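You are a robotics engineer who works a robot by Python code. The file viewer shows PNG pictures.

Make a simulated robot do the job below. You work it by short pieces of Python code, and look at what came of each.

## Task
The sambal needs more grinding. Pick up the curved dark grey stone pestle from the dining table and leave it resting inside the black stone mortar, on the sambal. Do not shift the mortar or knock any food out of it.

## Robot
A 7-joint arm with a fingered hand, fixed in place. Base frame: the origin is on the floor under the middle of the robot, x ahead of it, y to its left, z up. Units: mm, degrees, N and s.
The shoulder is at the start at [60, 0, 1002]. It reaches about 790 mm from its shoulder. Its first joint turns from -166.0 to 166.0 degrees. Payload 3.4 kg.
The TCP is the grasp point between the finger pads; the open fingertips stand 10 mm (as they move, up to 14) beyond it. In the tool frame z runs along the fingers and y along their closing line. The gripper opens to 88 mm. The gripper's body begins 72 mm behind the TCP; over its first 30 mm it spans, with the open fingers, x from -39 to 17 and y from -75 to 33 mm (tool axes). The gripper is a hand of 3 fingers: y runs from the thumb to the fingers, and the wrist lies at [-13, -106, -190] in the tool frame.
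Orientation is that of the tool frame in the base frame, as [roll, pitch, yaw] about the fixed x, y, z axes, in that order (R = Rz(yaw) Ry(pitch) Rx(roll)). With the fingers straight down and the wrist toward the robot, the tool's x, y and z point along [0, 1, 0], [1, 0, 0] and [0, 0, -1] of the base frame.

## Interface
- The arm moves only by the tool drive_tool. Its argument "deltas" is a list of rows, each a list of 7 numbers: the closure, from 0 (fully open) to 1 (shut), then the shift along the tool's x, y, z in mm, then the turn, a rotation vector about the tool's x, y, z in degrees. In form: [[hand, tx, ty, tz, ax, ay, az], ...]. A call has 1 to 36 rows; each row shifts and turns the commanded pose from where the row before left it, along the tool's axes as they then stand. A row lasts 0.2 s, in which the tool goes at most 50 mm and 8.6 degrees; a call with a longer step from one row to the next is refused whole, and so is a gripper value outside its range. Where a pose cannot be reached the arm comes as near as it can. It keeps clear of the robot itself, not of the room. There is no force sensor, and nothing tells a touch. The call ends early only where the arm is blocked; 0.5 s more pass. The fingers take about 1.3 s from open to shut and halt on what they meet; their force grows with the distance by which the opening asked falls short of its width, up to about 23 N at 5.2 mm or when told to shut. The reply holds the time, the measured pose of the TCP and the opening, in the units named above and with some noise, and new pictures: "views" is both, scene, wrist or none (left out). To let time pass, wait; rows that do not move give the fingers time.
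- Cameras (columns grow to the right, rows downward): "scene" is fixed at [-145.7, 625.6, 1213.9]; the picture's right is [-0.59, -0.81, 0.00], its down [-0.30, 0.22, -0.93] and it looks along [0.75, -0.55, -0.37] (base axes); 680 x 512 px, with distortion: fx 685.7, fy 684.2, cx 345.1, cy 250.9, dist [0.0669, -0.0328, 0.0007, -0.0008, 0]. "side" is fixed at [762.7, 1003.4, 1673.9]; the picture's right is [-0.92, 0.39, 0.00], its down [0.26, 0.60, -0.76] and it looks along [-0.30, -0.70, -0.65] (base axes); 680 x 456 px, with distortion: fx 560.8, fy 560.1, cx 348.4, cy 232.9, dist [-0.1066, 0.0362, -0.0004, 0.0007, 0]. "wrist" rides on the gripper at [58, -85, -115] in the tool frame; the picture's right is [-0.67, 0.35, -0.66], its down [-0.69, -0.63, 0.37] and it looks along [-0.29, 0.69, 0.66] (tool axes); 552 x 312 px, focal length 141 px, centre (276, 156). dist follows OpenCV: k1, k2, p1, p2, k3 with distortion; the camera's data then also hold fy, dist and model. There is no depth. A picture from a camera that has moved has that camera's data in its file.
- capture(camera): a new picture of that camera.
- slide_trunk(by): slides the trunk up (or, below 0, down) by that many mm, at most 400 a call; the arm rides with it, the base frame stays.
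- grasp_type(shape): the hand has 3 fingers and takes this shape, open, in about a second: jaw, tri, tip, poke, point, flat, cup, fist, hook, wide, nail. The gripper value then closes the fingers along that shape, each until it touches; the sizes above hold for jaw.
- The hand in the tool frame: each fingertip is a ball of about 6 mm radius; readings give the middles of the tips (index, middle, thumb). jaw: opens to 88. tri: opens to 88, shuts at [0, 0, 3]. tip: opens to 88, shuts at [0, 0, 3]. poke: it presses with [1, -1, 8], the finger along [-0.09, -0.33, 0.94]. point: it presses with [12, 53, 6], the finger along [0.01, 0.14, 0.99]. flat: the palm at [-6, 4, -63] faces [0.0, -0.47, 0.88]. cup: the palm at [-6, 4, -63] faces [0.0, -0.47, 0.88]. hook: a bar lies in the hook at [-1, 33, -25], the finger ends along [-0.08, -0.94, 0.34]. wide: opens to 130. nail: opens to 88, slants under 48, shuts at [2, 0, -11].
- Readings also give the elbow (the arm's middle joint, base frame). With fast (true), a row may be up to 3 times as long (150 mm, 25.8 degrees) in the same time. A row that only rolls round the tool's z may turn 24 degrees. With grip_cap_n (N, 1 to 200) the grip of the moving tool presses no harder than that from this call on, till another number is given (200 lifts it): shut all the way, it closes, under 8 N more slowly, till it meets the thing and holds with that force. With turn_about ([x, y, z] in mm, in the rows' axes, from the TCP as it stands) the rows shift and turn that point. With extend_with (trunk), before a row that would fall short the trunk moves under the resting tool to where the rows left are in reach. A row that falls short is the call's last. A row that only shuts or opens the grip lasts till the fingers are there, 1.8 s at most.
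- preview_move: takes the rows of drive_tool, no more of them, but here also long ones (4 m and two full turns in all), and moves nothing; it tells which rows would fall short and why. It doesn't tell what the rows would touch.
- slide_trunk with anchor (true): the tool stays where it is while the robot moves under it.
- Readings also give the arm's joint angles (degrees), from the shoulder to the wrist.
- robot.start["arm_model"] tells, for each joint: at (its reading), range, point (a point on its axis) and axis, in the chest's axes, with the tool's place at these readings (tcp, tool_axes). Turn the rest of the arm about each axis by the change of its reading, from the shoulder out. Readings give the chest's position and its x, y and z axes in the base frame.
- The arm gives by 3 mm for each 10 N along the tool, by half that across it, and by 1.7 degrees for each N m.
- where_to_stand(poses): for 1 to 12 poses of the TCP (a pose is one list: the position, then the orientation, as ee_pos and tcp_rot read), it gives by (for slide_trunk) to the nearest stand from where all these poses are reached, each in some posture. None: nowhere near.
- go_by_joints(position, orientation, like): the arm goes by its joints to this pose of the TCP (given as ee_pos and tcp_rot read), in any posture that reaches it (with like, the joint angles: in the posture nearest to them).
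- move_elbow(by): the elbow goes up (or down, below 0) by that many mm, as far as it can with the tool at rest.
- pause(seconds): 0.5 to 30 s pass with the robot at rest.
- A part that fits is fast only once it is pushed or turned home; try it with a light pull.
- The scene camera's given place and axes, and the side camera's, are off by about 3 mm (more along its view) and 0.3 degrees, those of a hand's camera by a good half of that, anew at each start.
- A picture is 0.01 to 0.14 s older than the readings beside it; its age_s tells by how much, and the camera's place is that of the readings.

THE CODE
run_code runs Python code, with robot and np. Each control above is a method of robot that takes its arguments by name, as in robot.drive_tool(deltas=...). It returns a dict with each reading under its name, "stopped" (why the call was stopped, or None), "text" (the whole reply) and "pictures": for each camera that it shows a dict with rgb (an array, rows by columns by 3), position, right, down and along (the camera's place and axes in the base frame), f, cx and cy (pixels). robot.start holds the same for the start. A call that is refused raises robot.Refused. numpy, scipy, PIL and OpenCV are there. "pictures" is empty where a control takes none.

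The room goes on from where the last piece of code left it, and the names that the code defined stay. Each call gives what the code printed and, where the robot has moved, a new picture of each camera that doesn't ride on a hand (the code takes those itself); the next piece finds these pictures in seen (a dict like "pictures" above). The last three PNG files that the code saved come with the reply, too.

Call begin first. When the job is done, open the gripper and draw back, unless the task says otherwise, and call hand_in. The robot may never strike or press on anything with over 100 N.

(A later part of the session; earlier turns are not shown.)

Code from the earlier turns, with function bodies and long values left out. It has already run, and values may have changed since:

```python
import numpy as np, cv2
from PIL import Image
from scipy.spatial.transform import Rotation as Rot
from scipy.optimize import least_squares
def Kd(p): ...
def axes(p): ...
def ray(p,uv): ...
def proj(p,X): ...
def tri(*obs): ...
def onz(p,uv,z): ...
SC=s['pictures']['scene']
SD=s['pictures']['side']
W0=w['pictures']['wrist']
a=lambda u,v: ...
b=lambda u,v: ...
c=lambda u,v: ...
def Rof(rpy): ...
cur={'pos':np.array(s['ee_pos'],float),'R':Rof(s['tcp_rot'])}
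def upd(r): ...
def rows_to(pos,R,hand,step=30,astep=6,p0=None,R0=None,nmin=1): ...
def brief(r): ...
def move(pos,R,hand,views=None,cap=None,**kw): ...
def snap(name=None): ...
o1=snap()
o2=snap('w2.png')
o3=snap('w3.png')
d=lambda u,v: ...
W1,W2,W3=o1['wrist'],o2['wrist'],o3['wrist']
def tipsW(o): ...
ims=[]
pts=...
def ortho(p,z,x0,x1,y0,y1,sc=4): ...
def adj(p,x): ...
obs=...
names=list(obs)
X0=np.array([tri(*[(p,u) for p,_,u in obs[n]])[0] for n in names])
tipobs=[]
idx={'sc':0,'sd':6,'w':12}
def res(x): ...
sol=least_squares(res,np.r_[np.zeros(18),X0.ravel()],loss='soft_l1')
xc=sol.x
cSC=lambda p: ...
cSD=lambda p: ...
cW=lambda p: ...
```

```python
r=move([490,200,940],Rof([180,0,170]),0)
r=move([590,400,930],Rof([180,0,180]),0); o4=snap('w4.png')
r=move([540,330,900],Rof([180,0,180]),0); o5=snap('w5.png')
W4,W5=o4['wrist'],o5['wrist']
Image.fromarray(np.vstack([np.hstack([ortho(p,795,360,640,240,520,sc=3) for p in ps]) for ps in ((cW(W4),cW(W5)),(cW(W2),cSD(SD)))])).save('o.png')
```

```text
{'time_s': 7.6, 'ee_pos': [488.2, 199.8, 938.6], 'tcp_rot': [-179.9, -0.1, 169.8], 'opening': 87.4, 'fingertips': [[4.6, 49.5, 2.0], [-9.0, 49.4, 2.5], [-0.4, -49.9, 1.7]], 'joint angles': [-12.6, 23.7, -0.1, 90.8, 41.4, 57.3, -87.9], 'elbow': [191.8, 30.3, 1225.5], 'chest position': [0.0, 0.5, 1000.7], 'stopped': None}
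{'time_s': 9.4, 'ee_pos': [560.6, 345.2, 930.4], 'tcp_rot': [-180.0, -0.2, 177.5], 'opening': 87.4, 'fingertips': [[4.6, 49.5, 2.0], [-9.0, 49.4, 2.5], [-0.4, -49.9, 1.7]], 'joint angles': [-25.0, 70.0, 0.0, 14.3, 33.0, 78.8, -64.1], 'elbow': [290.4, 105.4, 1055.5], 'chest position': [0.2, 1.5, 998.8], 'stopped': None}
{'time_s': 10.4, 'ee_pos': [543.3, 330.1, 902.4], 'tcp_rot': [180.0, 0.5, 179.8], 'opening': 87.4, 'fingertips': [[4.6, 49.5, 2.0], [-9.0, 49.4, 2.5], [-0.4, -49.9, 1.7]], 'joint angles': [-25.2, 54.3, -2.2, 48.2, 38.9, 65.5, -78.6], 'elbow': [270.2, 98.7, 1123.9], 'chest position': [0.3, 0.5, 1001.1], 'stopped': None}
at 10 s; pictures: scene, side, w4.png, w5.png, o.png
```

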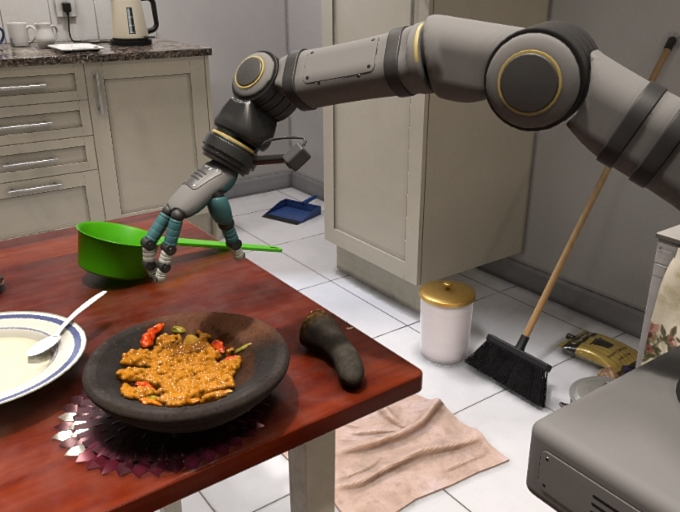

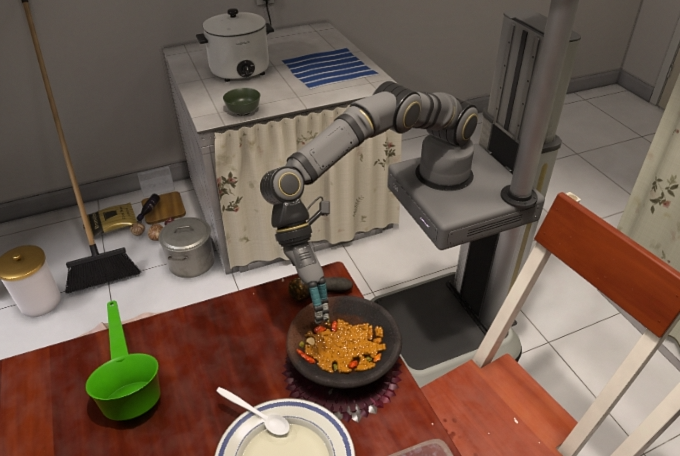

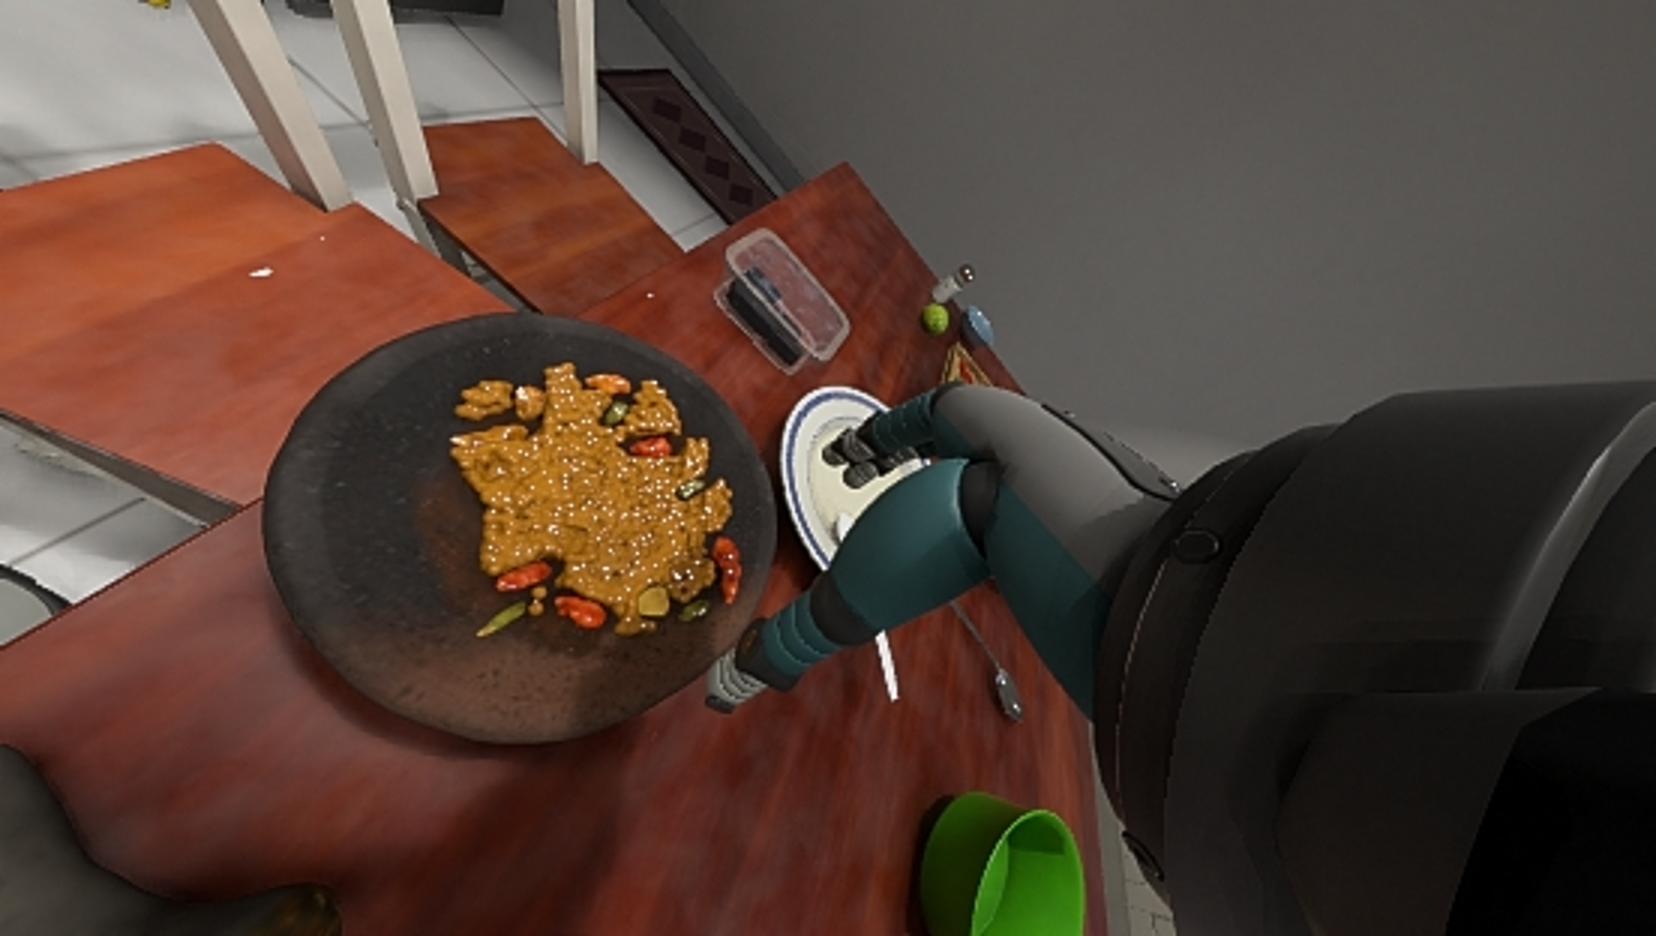

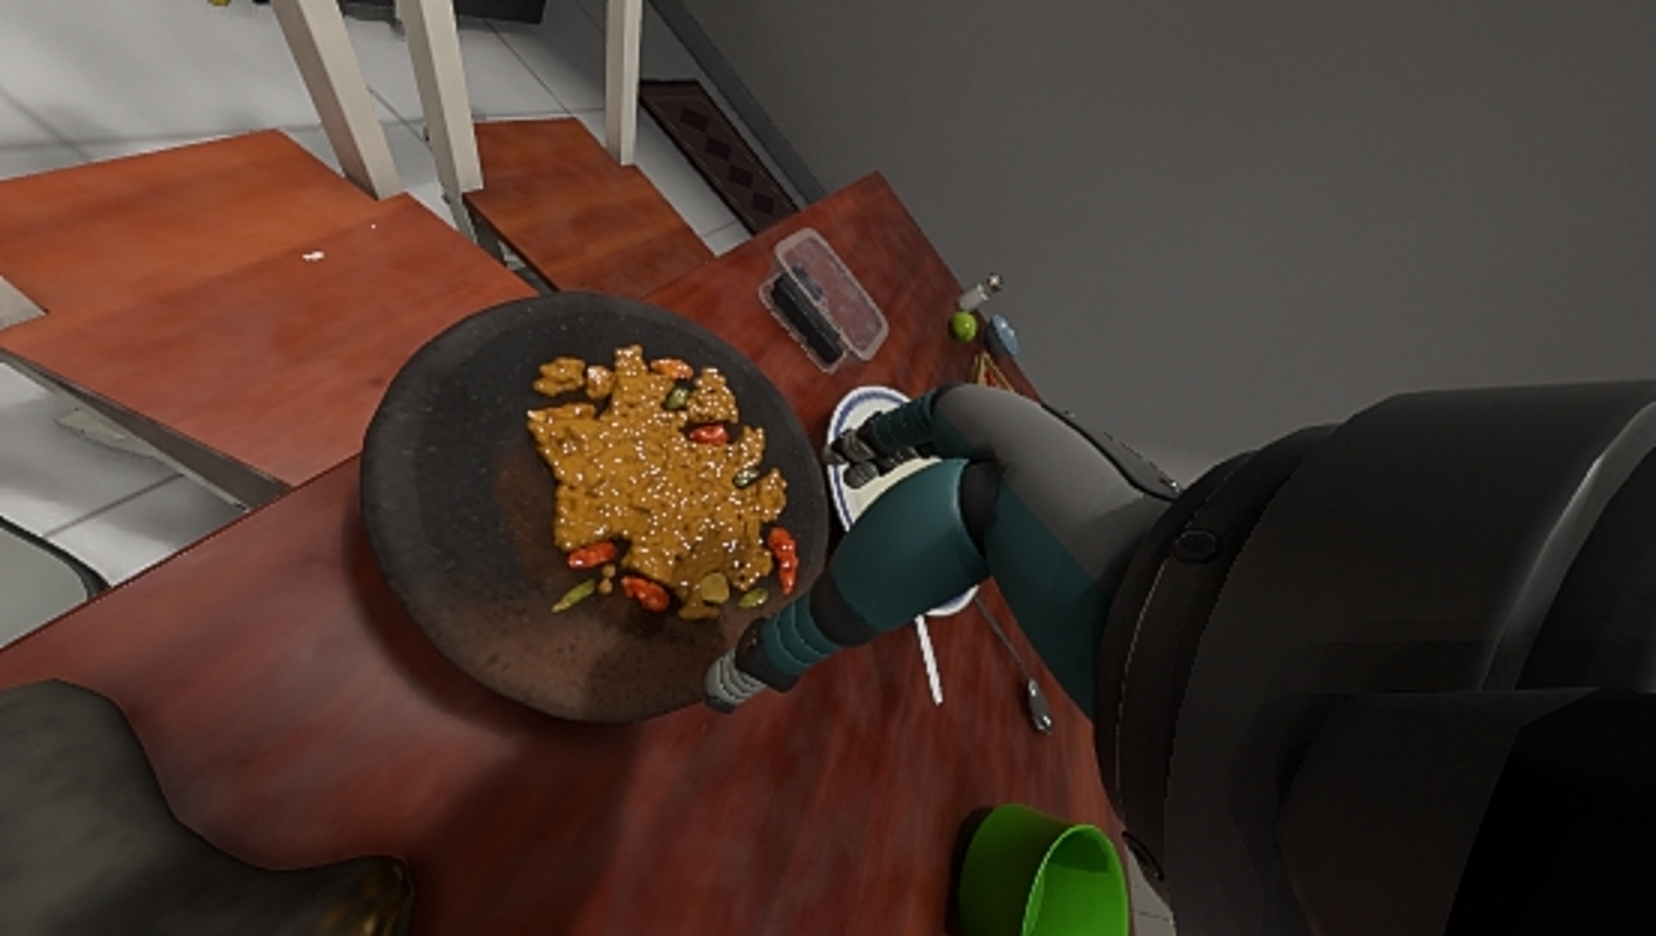

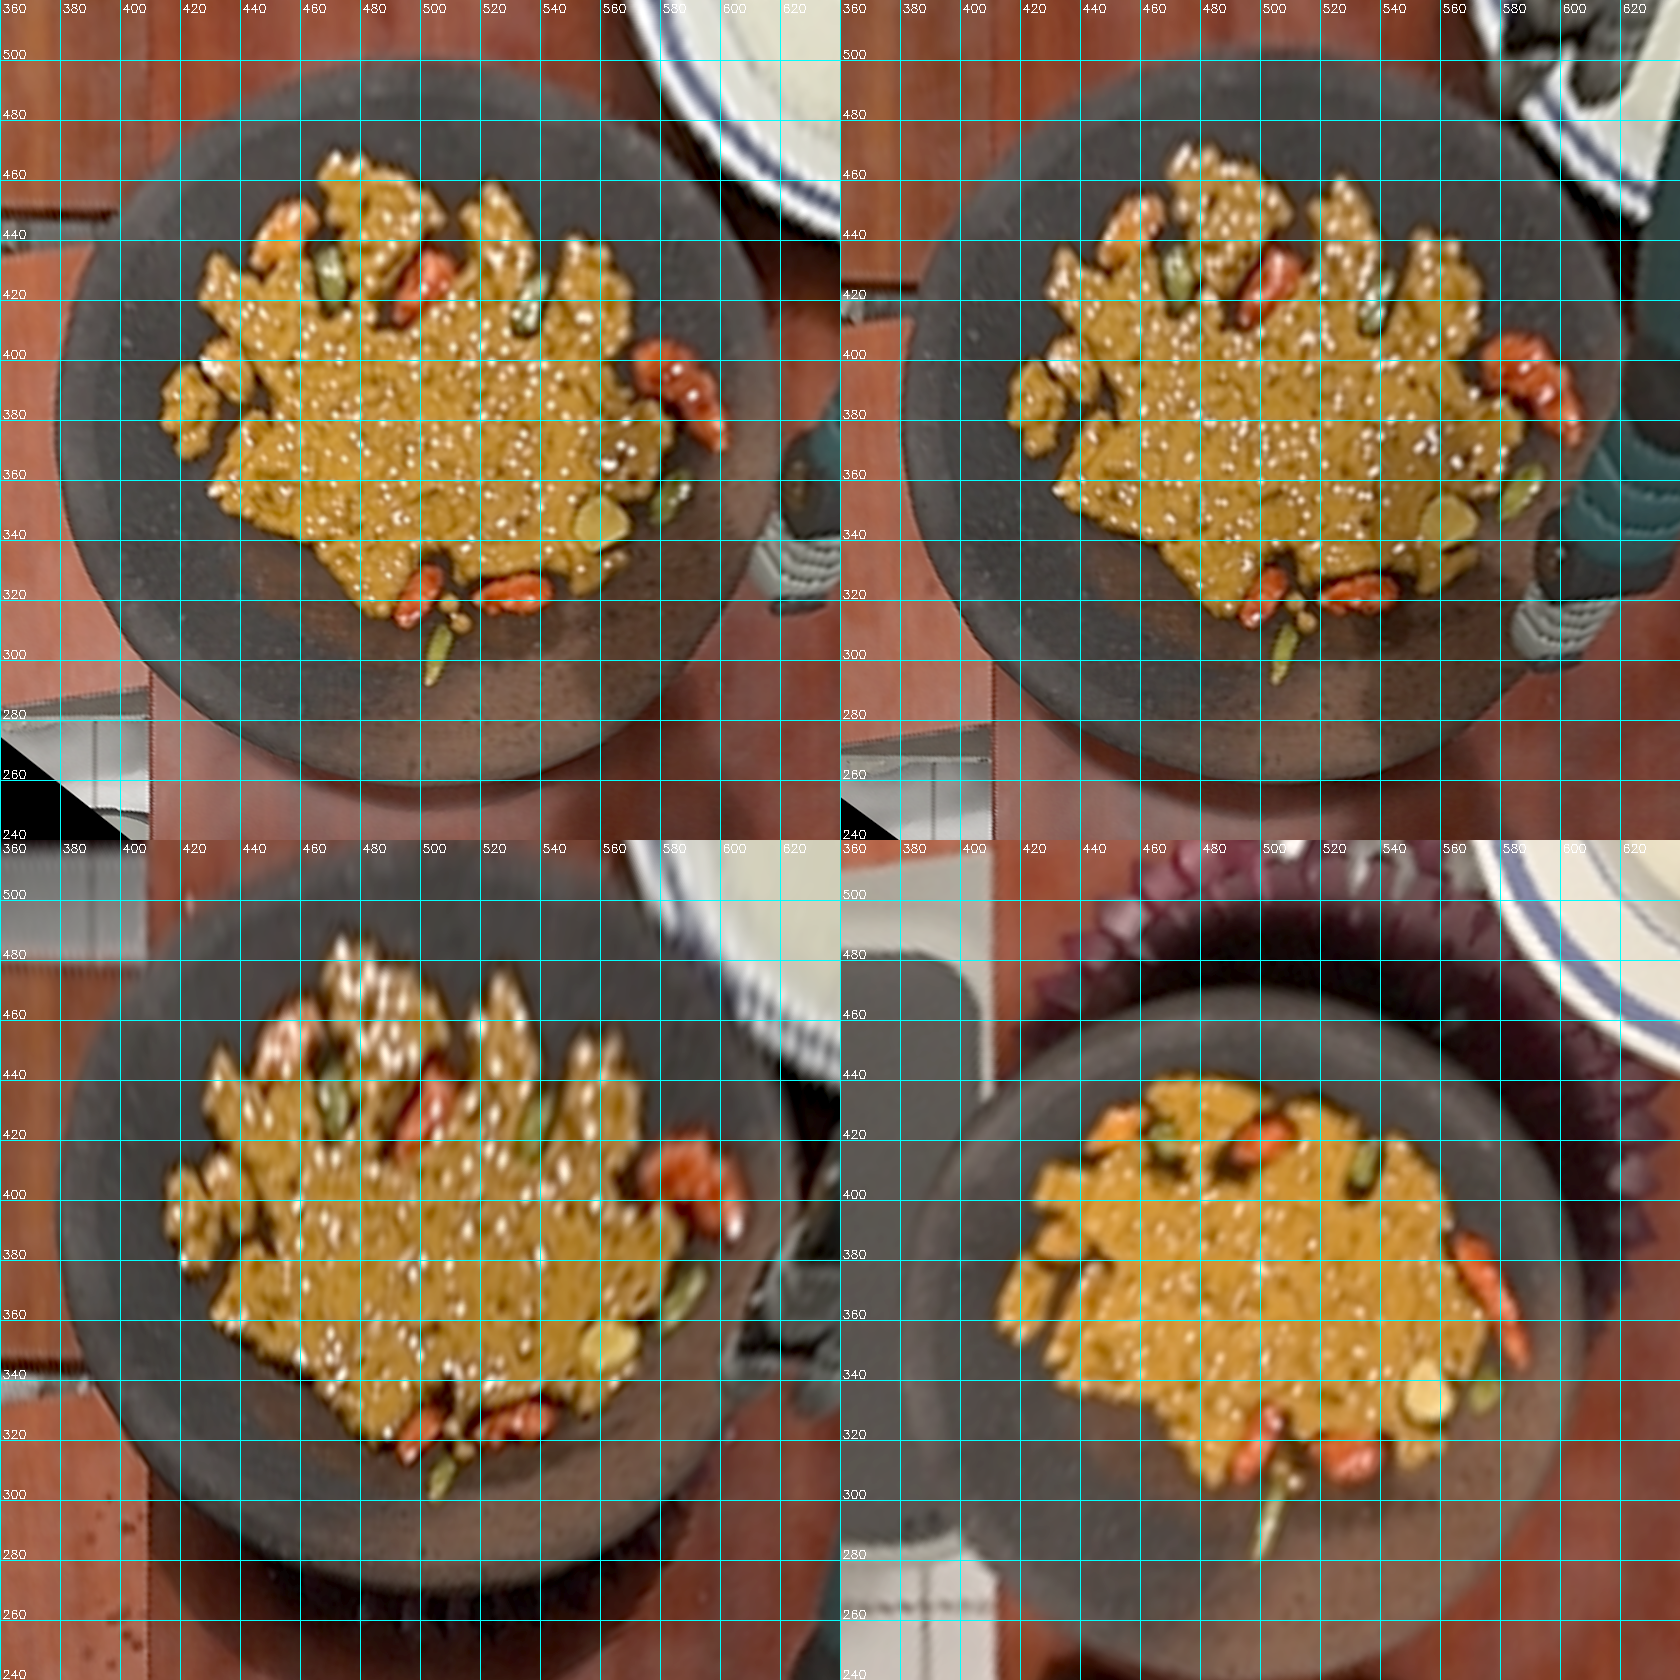

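```python
def back(p,xy,z=795): return proj(p,[xy[0],xy[1],z])[0]
rim=[(cW(W4),[(378,378),(500,502),(500,258),(620,385),(410,296),(410,460),(580,470)]),
(cW(W5),[(380,378),(504,506),(504,260),(412,296),(580,476)]),
(cW(W2),[(378,395),(505,270),(410,312)]),
(cSD(SD),[(383,355),(495,472),(608,358),(410,434),(575,438)])]
def rr(x):
    r=[]
    for p,L in rim:
        for xy in L:
            P=onz(p,back(p,xy),x[2]); r.append(np.hypot(*(P[:2]-x[:2]))-x[3])
    return r
so=least_squares(rr,[500,370,815,110]);print(so.x.round(1),np.round(so.fun,1))
# features
def f4(u,v): return back(cW(W4),(360+u/3,520-v/3))
def fs(u,v): return back(cSD(SD),(360+(u-840)/3,520-(v-840)/3))
def f2(u,v): return back(cW(W2),(360+u/3,520-(v-840)/3))
for n,p4,ps,p2 in [('green1',(330,278),(1163,1140),(333,1100)),('green2',(527,308),(1366,1163),(537,1130)),('red3',(420,595),(1255,1445),(420,1435)),('dot',(461,621),(1294,1480),(462,1450)),('blobL',(190,408),(1025,1295),(190,1215)),('tipL',(212,488),(1060,1382),(217,1318)),('notch',(440,555),(1280,1402),(447,1382)),('notch2',(385,328),(1228,1175),(390,1165))]:
    print(n,tri((cW(W4),f4(*p4)),(cSD(SD),fs(*ps)),(cW(W2),f2(*p2))))
from scipy.ndimage import uniform_filter,gaussian_filter
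def orth0(p,z,x0=420,x1=590,y0=300,y1=460):
    X,Y=np.meshgrid(np.arange(x0,x1,1.),np.arange(y0,y1,1.));P=np.stack([X.ravel(),Y.ravel(),np.full(X.size,z)],1)
    uv=proj(p,P).reshape(*X.shape,2).astype(np.float32)
    g=cv2.remap(p['rgb'][...,0].astype(np.float32),uv[...,0],uv[...,1],cv2.INTER_CUBIC)
    g=gaussian_filter(g,1)-gaussian_filter(g,5);return g
zs=np.arange(770,825,1.);S=[]
for z in zs:
    G=[orth0(cW(p),z) for p in (W4,W5,W2,W3,W1)]+[orth0(cSD(SD),z)]
    sc_=0
    for i,j in [(0,2),(1,2),(1,3),(0,4),(0,3),(0,5),(1,5)]:
        sc_=sc_+uniform_filter(G[i]*G[j],25)/np.sqrt(uniform_filter(G[i]**2,25)*uniform_filter(G[j]**2,25))
    S.append(sc_/7)
S=np.array(S);Z=zs[S.argmax(0)]
print('x',np.arange(420,590)[10::15])
for yy in range(20,150,15): print(300+yy,Z[yy,10::15].astype(int),S.max(0)[yy,10::15].round(1))
```

```text
[500.1 370.6 813.9 112.3] [ 0.6  1.4  0.  -0.9  1.2 -0.4 -0.2 -1.2  1.3 -0.4  1.3  0.1  0.6  1.1
  0.1 -3.4  0.6 -1.1 -0.3 -0.2]
green1 (array([470.6, 423.9, 801.2]), [[0.1, -0.3], [-0.5, 0.1], [-0.3, -0.1]])
green2 (array([536.4, 415.2, 799.9]), [[0.8, 0.1], [0.0, -0.2], [-0.6, -0.1]])
red3 (array([499.7, 320.5, 797.3]), [[-0.6, 0.2], [-0.2, 0.2], [0.1, -0.3]])
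dot (array([513.2, 311.6, 801. ]), [[-0.3, 0.1], [-0.0, 0.1], [0.1, -0.1]])
blobL (array([427.1, 377.9, 808.3]), [[-0.1, -0.3], [-0.1, 0.0], [-0.0, 0.1]])
tipL (array([435.8, 349.8, 807.4]), [[-0.8, 2.0], [1.2, 0.1], [1.1, -0.4]])
notch (array([507.6, 334.8, 798.6]), [[1.0, -0.1], [-0.0, -0.2], [-0.6, -0.0]])
notch2 (array([489.4, 409.5, 796.7]), [[0.4, 0.4], [0.2, -0.1], [-0.2, -0.2]])
x [430 445 460 475 490 505 520 535 550 565 580]
320 [817 802 799 801 800 800 801 802 803 807 811] [0.3 0.6 0.8 0.7 0.7 0.6 0.6 0.6 0.5 0.5 0.3]
335 [805 804 801 800 799 798 800 801 804 806 808] [0.8 0.7 0.7 0.7 0.5 0.5 0.6 0.5 0.4 0.6 0.6]
350 [803 803 802 800 799 799 800 799 803 806 811] [0.7 0.7 0.6 0.5 0.4 0.4 0.3 0.3 0.4 0.5 0.5]
365 [802 801 801 801 799 798 799 798 803 811 813] [0.6 0.7 0.4 0.3 0.3 0.3 0.3 0.2 0.2 0.3 0.5]
380 [807 799 801 799 799 799 799 799 804 806 813] [0.5 0.7 0.6 0.3 0.3 0.2 0.2 0.2 0.3 0.4 0.4]
395 [807 805 801 800 799 800 801 801 804 807 812] [0.7 0.5 0.6 0.3 0.4 0.3 0.3 0.4 0.4 0.6 0.5]
410 [807 807 802 802 799 799 802 802 807 811 811] [0.7 0.6 0.5 0.5 0.6 0.4 0.3 0.4 0.5 0.6 0.7]
425 [811 809 806 804 803 803 807 807 810 812 811] [0.7 0.7 0.7 0.6 0.6 0.6 0.5 0.6 0.7 0.7 0.7]
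440 [817 809 810 809 810 808 811 813 809 813 788] [0.6 0.8 0.8 0.5 0.4 0.5 0.6 0.7 0.7 0.4 0.1]
at 10 s; pictures: none, as the robot has not moved
```

```python
RG=Rof([180,0,181])
r=move([489,179,900],RG,0.0)
for h in (0.62,0.45,0.25):
    r=upd(robot.drive_tool(deltas=[[h,0,0,0,0,0,0]]*2));brief(r)
r=move([489,179,825],RG,0.25,step=20)
r=move([489,179,825],RG,0.25)
o6=snap()
def crops(o,name='f.png',ctr=None):
    ctr=o['pos'] if ctr is None else ctr
    ims=[]
    for cam,cf,hw,k in (('scene',cSC,90,4),('side',cSD,60,6)):
        p=cf(o[cam]);m=proj(p,ctr)[0].astype(int)
        x0,y0=max(0,m[0]-hw),min(max(0,m[1]-hw),p['rgb'].shape[0]-2*hw)
        im=cv2.resize(p['rgb'][y0:y0+2*hw,x0:x0+2*hw],None,fx=k,fy=k,interpolation=cv2.INTER_CUBIC)
        ims.append((255*(im/255.)**0.75).astype(np.uint8))
    Image.fromarray(np.hstack(ims)).save(name)
crops(o6)
```

```text
{'time_s': 12.2, 'ee_pos': [488.4, 175.7, 901.0], 'tcp_rot': [179.9, -0.4, -178.8], 'opening': 87.4, 'fingertips': [[4.6, 49.5, 2.0], [-9.0, 49.4, 2.5], [-0.4, -49.9, 1.7]], 'joint angles': [-8.9, 30.4, -0.3, 88.2, 42.2, 63.7, -102.6], 'elbow': [217.7, 23.4, 1210.0], 'chest position': [0.1, 0.2, 1001.1], 'stopped': None}
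{'time_s': 14.2, 'ee_pos': [490.1, 174.4, 902.2], 'tcp_rot': [180.0, -0.5, -178.8], 'opening': 33.6, 'fingertips': [[5.0, 22.1, 3.5], [-8.4, 23.0, 2.5], [-0.3, -23.5, 2.3]], 'joint angles': [-8.9, 30.5, -0.4, 87.8, 42.0, 63.9, -102.4], 'elbow': [218.1, 24.6, 1209.4], 'chest position': [0.1, 0.2, 1001.1], 'stopped': None}
{'time_s': 15.1, 'ee_pos': [490.1, 174.4, 902.2], 'tcp_rot': [180.0, -0.5, -178.8], 'opening': 47.5, 'fingertips': [[5.3, 30.0, 3.3], [-8.6, 30.0, 2.4], [-0.5, -30.7, 2.3]], 'joint angles': [-8.9, 30.5, -0.4, 87.8, 42.0, 63.9, -102.4], 'elbow': [218.1, 24.6, 1209.4], 'chest position': [0.1, 0.2, 1001.1], 'stopped': None}
{'time_s': 16.1, 'ee_pos': [490.1, 174.4, 902.2], 'tcp_rot': [180.0, -0.5, -178.8], 'opening': 64.5, 'fingertips': [[5.0, 39.2, 3.3], [-8.7, 38.8, 2.9], [0.0, -39.9, 2.0]], 'joint angles': [-8.9, 30.5, -0.4, 87.8, 42.0, 63.9, -102.4], 'elbow': [218.1, 24.6, 1209.4], 'chest position': [0.1, 0.2, 1001.1], 'stopped': None}
{'time_s': 17.5, 'ee_pos': [487.0, 179.7, 824.9], 'tcp_rot': [179.9, 0.1, -179.2], 'opening': 64.5, 'fingertips': [[5.0, 39.2, 3.3], [-8.7, 38.8, 2.9], [0.0, -39.9, 2.0]], 'joint angles': [-7.7, 37.6, 2.3, 92.3, 45.6, 53.7, -110.5], 'elbow': [241.1, 26.5, 1190.2], 'chest position': [0.1, 0.2, 1001.1], 'stopped': None}
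{'time_s': 18.3, 'ee_pos': [488.5, 180.4, 825.1], 'tcp_rot': [-180.0, 0.1, -179.2], 'opening': 64.5, 'fingertips': [[5.0, 39.2, 3.3], [-8.7, 38.8, 2.9], [0.0, -39.9, 2.0]], 'joint angles': [-7.8, 38.0, 2.2, 91.5, 45.3, 54.0, -110.1], 'elbow': [246.2, 25.3, 1188.4], 'chest position': [0.1, 0.2, 1001.1], 'stopped': None}
at 18 s; pictures: scene, side, w.png, f.png
```

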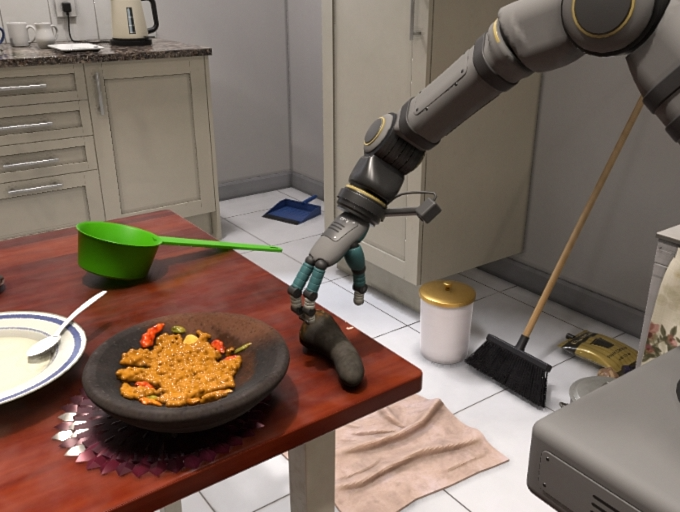

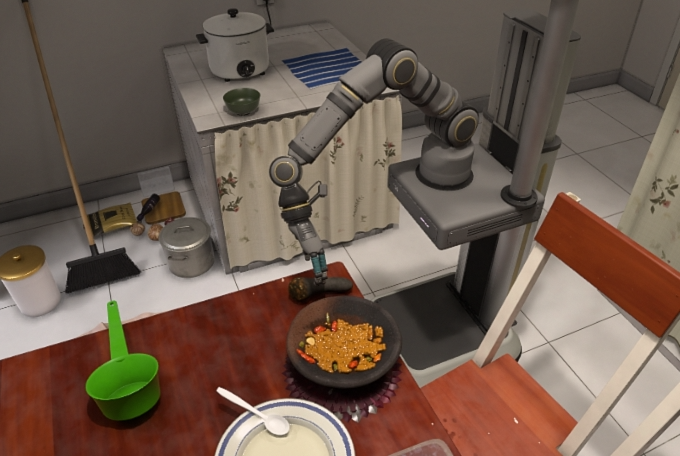

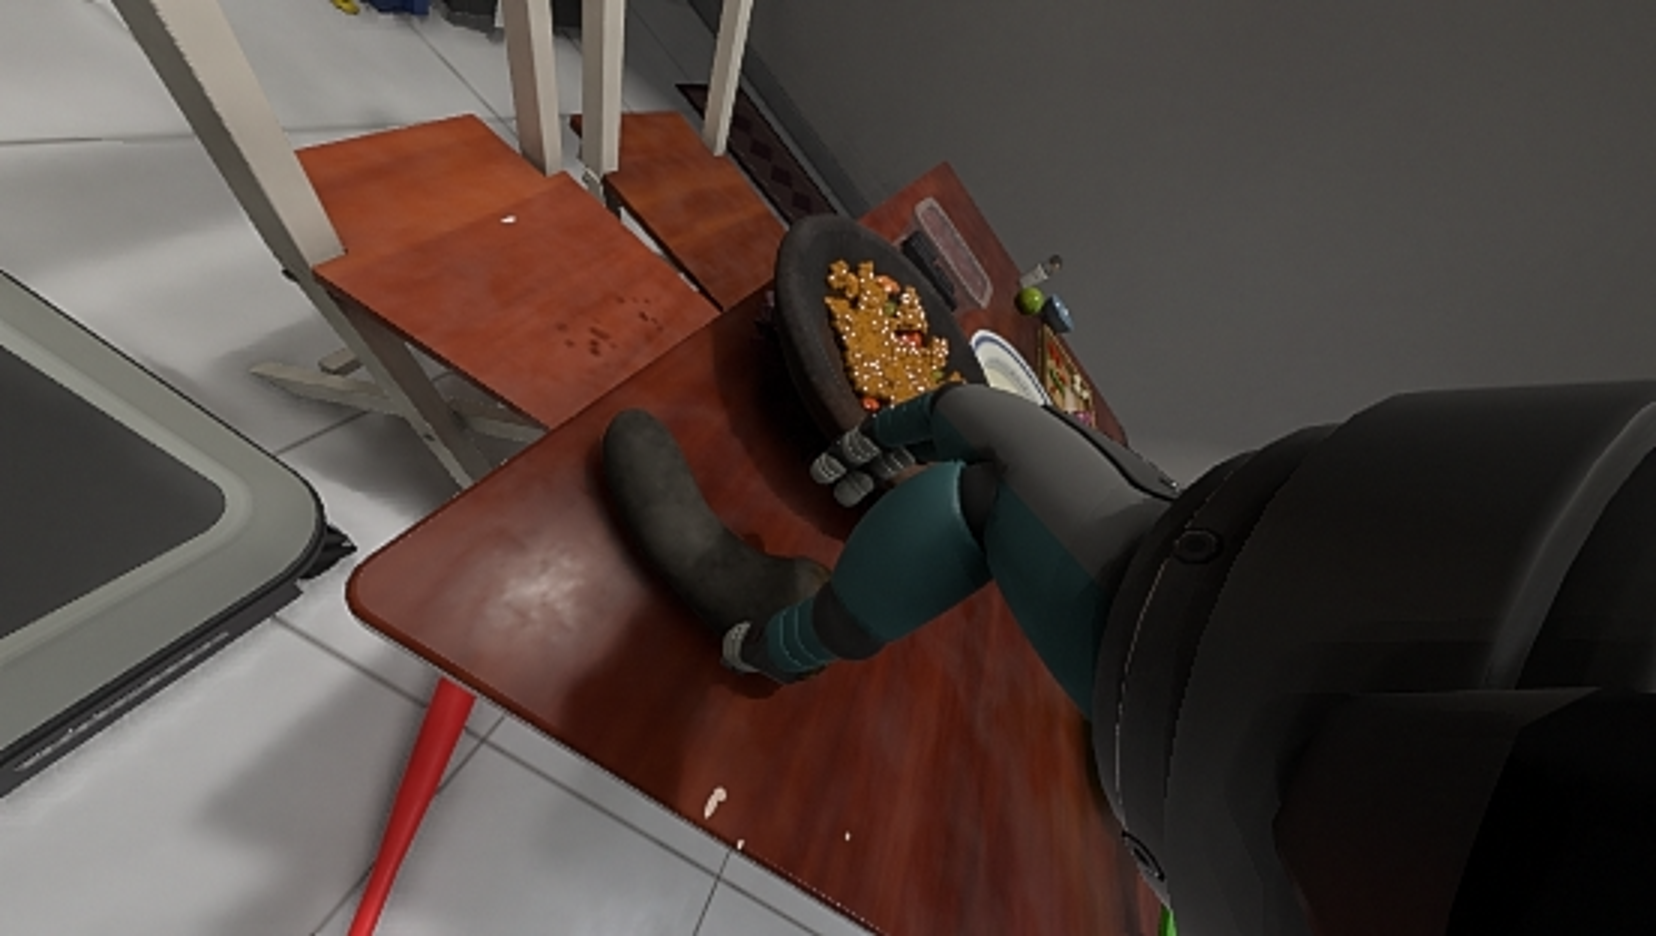

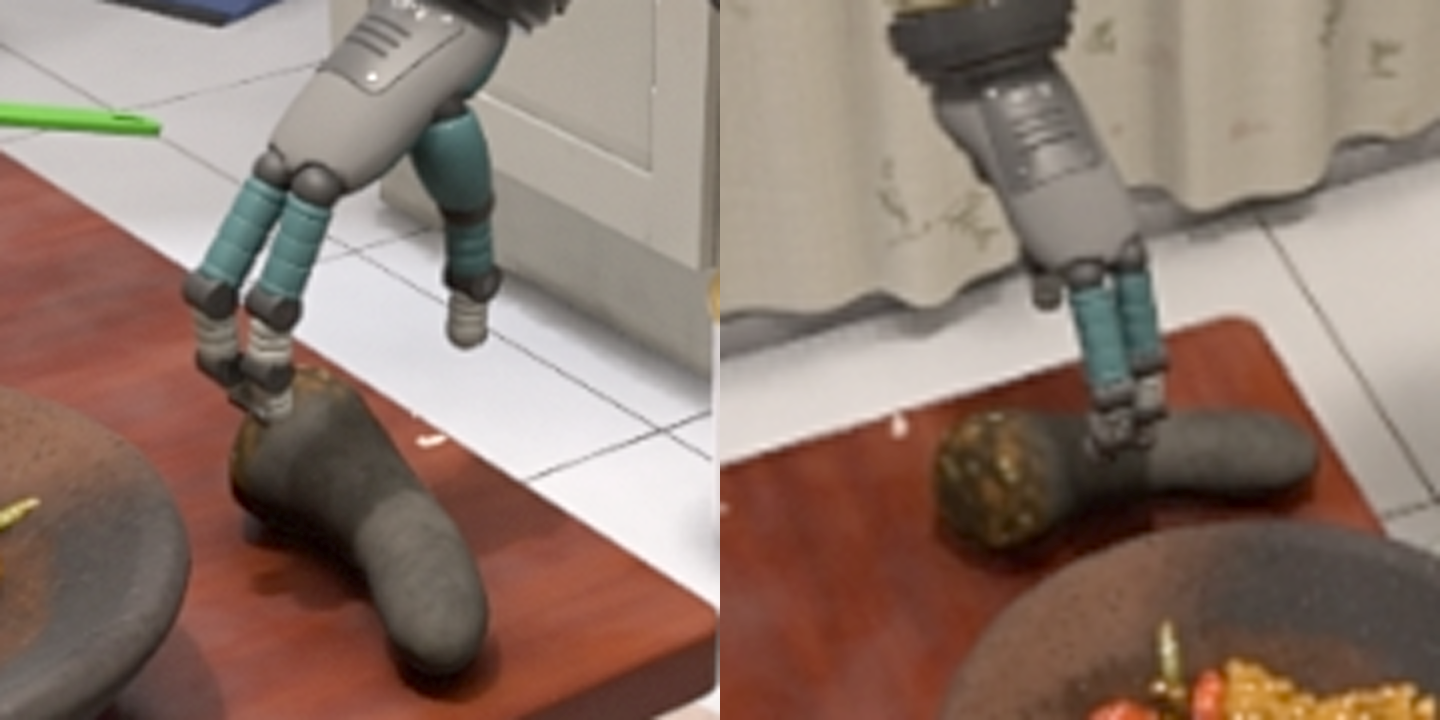

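```python
def settle():
    r=upd(robot.pause(seconds=0.5));return r
def go(pos,R,hand,**kw):
    settle();move(pos,R,hand,**kw);r=settle();print('->',r['ee_pos'],r['tcp_rot'],r['opening']);return r
go([488.5,179.5,790],RG,0.25,step=10)
go([488.5,179.5,770],RG,0.25,step=6)
o7=snap();crops(o7)
```

```text
{'time_s': 20.0, 'ee_pos': [489.3, 179.2, 788.5], 'tcp_rot': [-179.9, 0.2, -178.6], 'opening': 64.5, 'fingertips': [[5.0, 39.2, 3.3], [-8.7, 38.8, 2.9], [0.0, -39.9, 2.0]], 'joint angles': [-6.7, 42.9, 3.5, 91.0, 46.4, 51.0, -113.9], 'elbow': [262.7, 28.1, 1169.3], 'chest position': [0.2, 0.2, 1001.1], 'stopped': None}
-> [489.3, 179.3, 788.8] [-179.9, 0.2, -178.6] 64.5
{'time_s': 22.2, 'ee_pos': [487.6, 180.4, 771.3], 'tcp_rot': [179.8, -0.4, -179.2], 'opening': 64.5, 'fingertips': [[5.0, 39.2, 3.3], [-8.7, 38.8, 2.9], [0.0, -39.9, 2.0]], 'joint angles': [-6.3, 45.2, 4.2, 90.9, 47.3, 49.2, -115.3], 'elbow': [267.1, 22.3, 1161.4], 'chest position': [0.2, 0.2, 1001.1], 'stopped': None}
-> [487.1, 179.9, 772.5] [179.9, -0.3, -179.2] 64.5
at 23 s; pictures: scene, side, w.png, f.png
```

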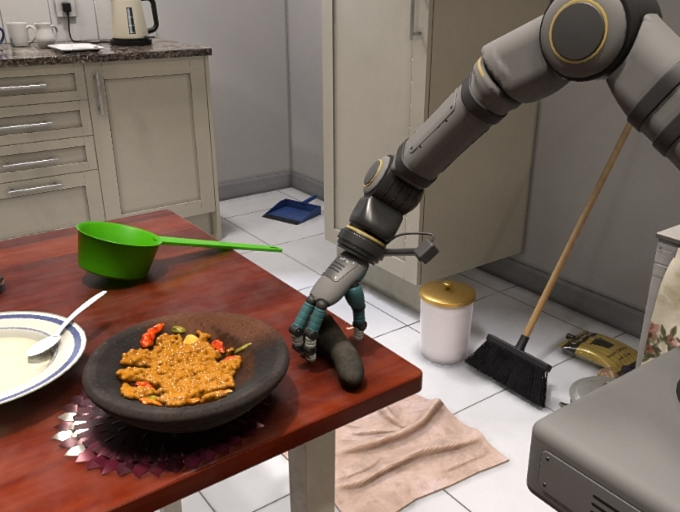

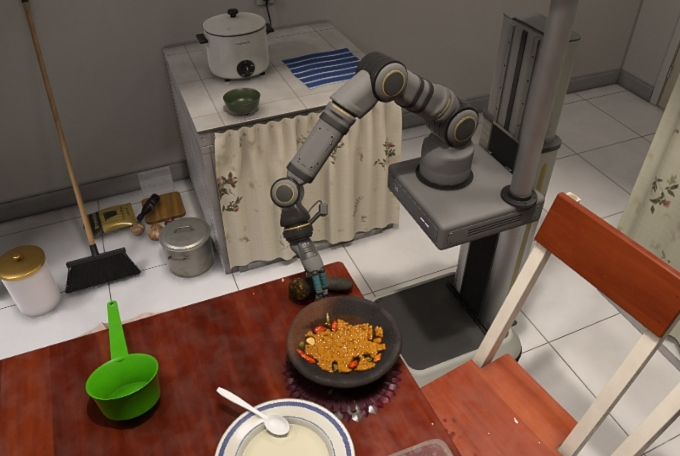

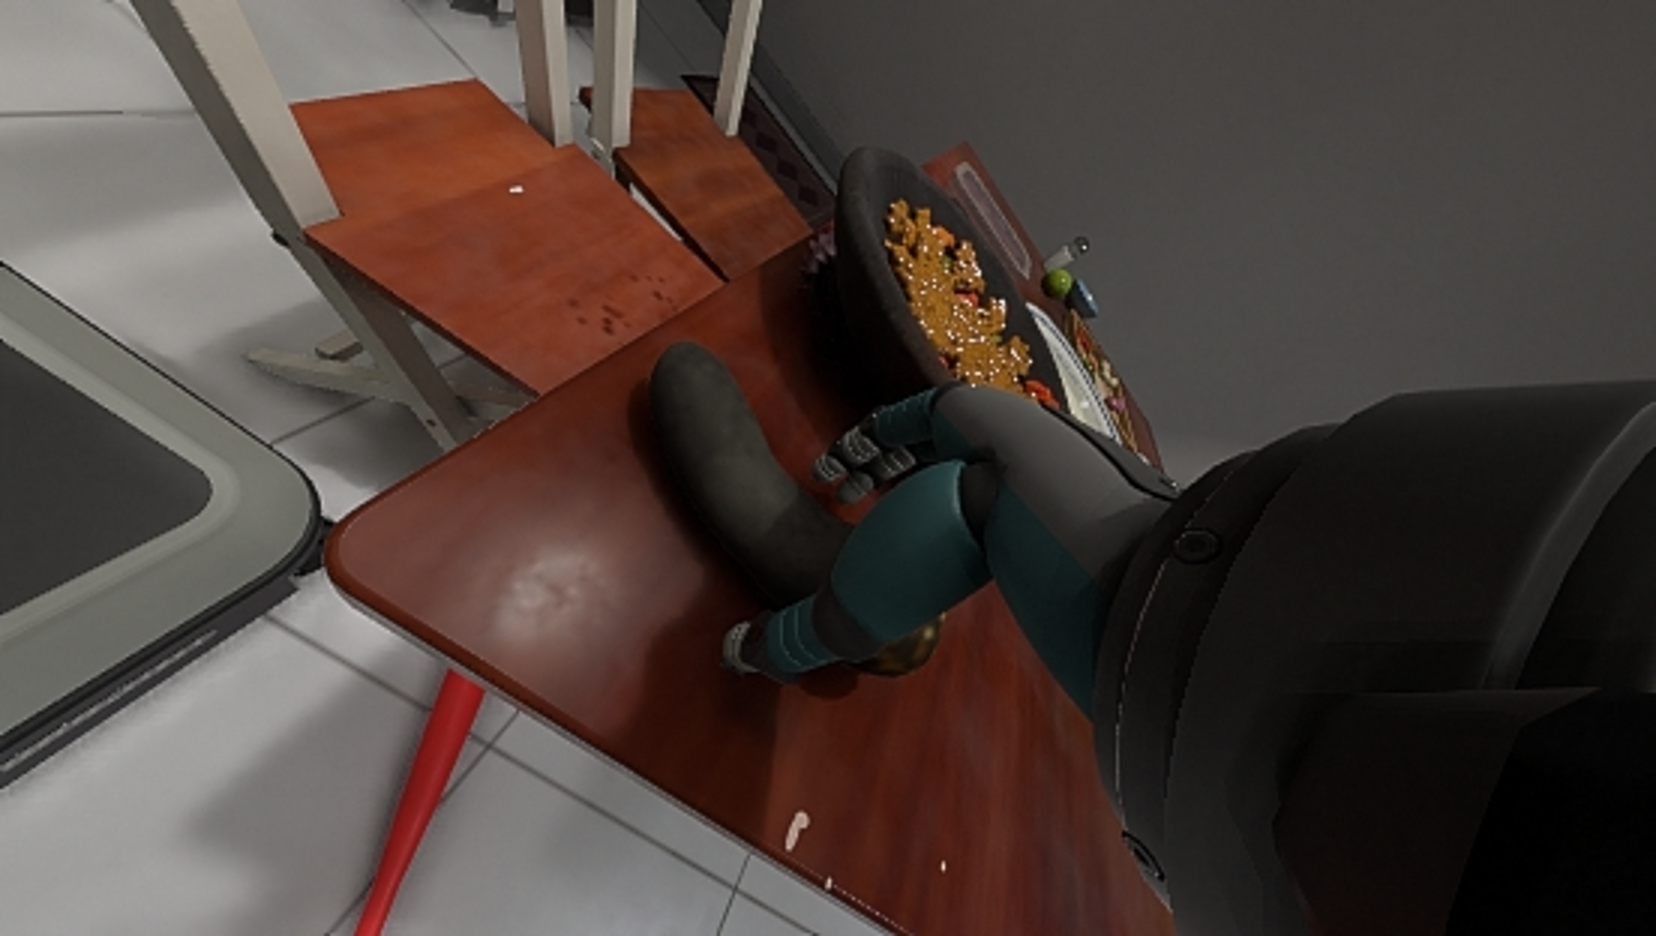

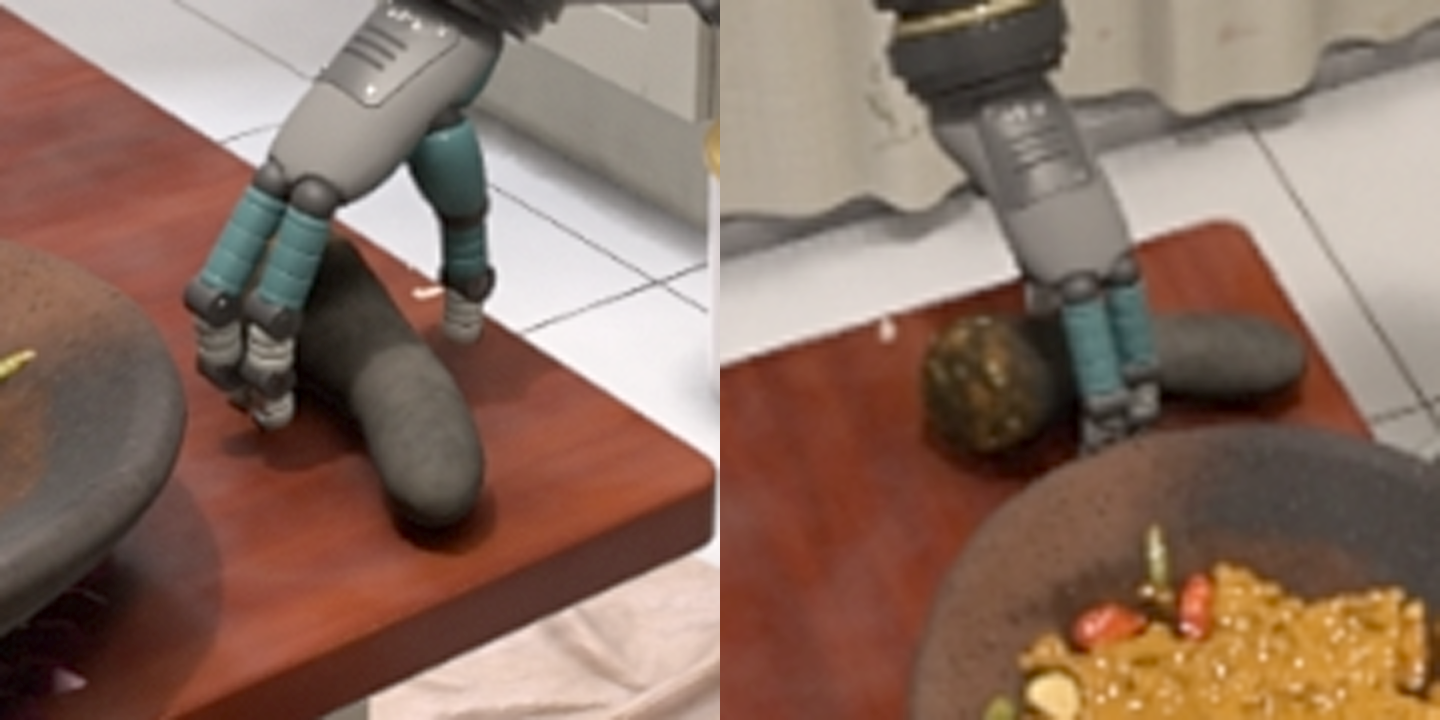

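```python
def rel(dw,hand,n=1,cap=None):
    dl=cur['R'].inv().apply(np.array(dw,float)/n)
    args={'grip_cap_n':cap} if cap else {}
    r=upd(robot.drive_tool(deltas=[[hand,*dl.tolist(),0,0,0]]*n,**args));r2=settle()
    print('->',r2['ee_pos'],r2['tcp_rot'],r2['opening'],r2['fingertips'],r['stopped']);return r2
rel([2,0,-3.5],0.25,2)
r=upd(robot.drive_tool(deltas=[[h,0,0,0,0,0,0] for h in (0.4,0.5,0.55,0.6,0.65,0.7,0.8,1.0,1.0)]));brief(r)
settle();o8=snap();crops(o8)
```

```text
-> [490.1, 180.0, 767.9] [179.9, -0.3, -179.2] 64.5 [[5.0, 39.2, 3.3], [-8.7, 38.8, 2.9], [0.0, -39.9, 2.0]] None
{'time_s': 27.6, 'ee_pos': [489.9, 179.9, 768.1], 'tcp_rot': [179.9, -0.4, -179.2], 'opening': 28.5, 'fingertips': [[5.6, 20.4, 2.9], [-8.9, 22.8, 2.6], [-0.1, -19.0, 2.1]], 'joint angles': [-6.1, 46.0, 4.2, 90.2, 47.2, 49.1, -115.4], 'elbow': [270.1, 25.0, 1158.5], 'chest position': [0.4, 0.3, 1001.1], 'stopped': None}
at 28 s; pictures: scene, side, w.png, f.png
```

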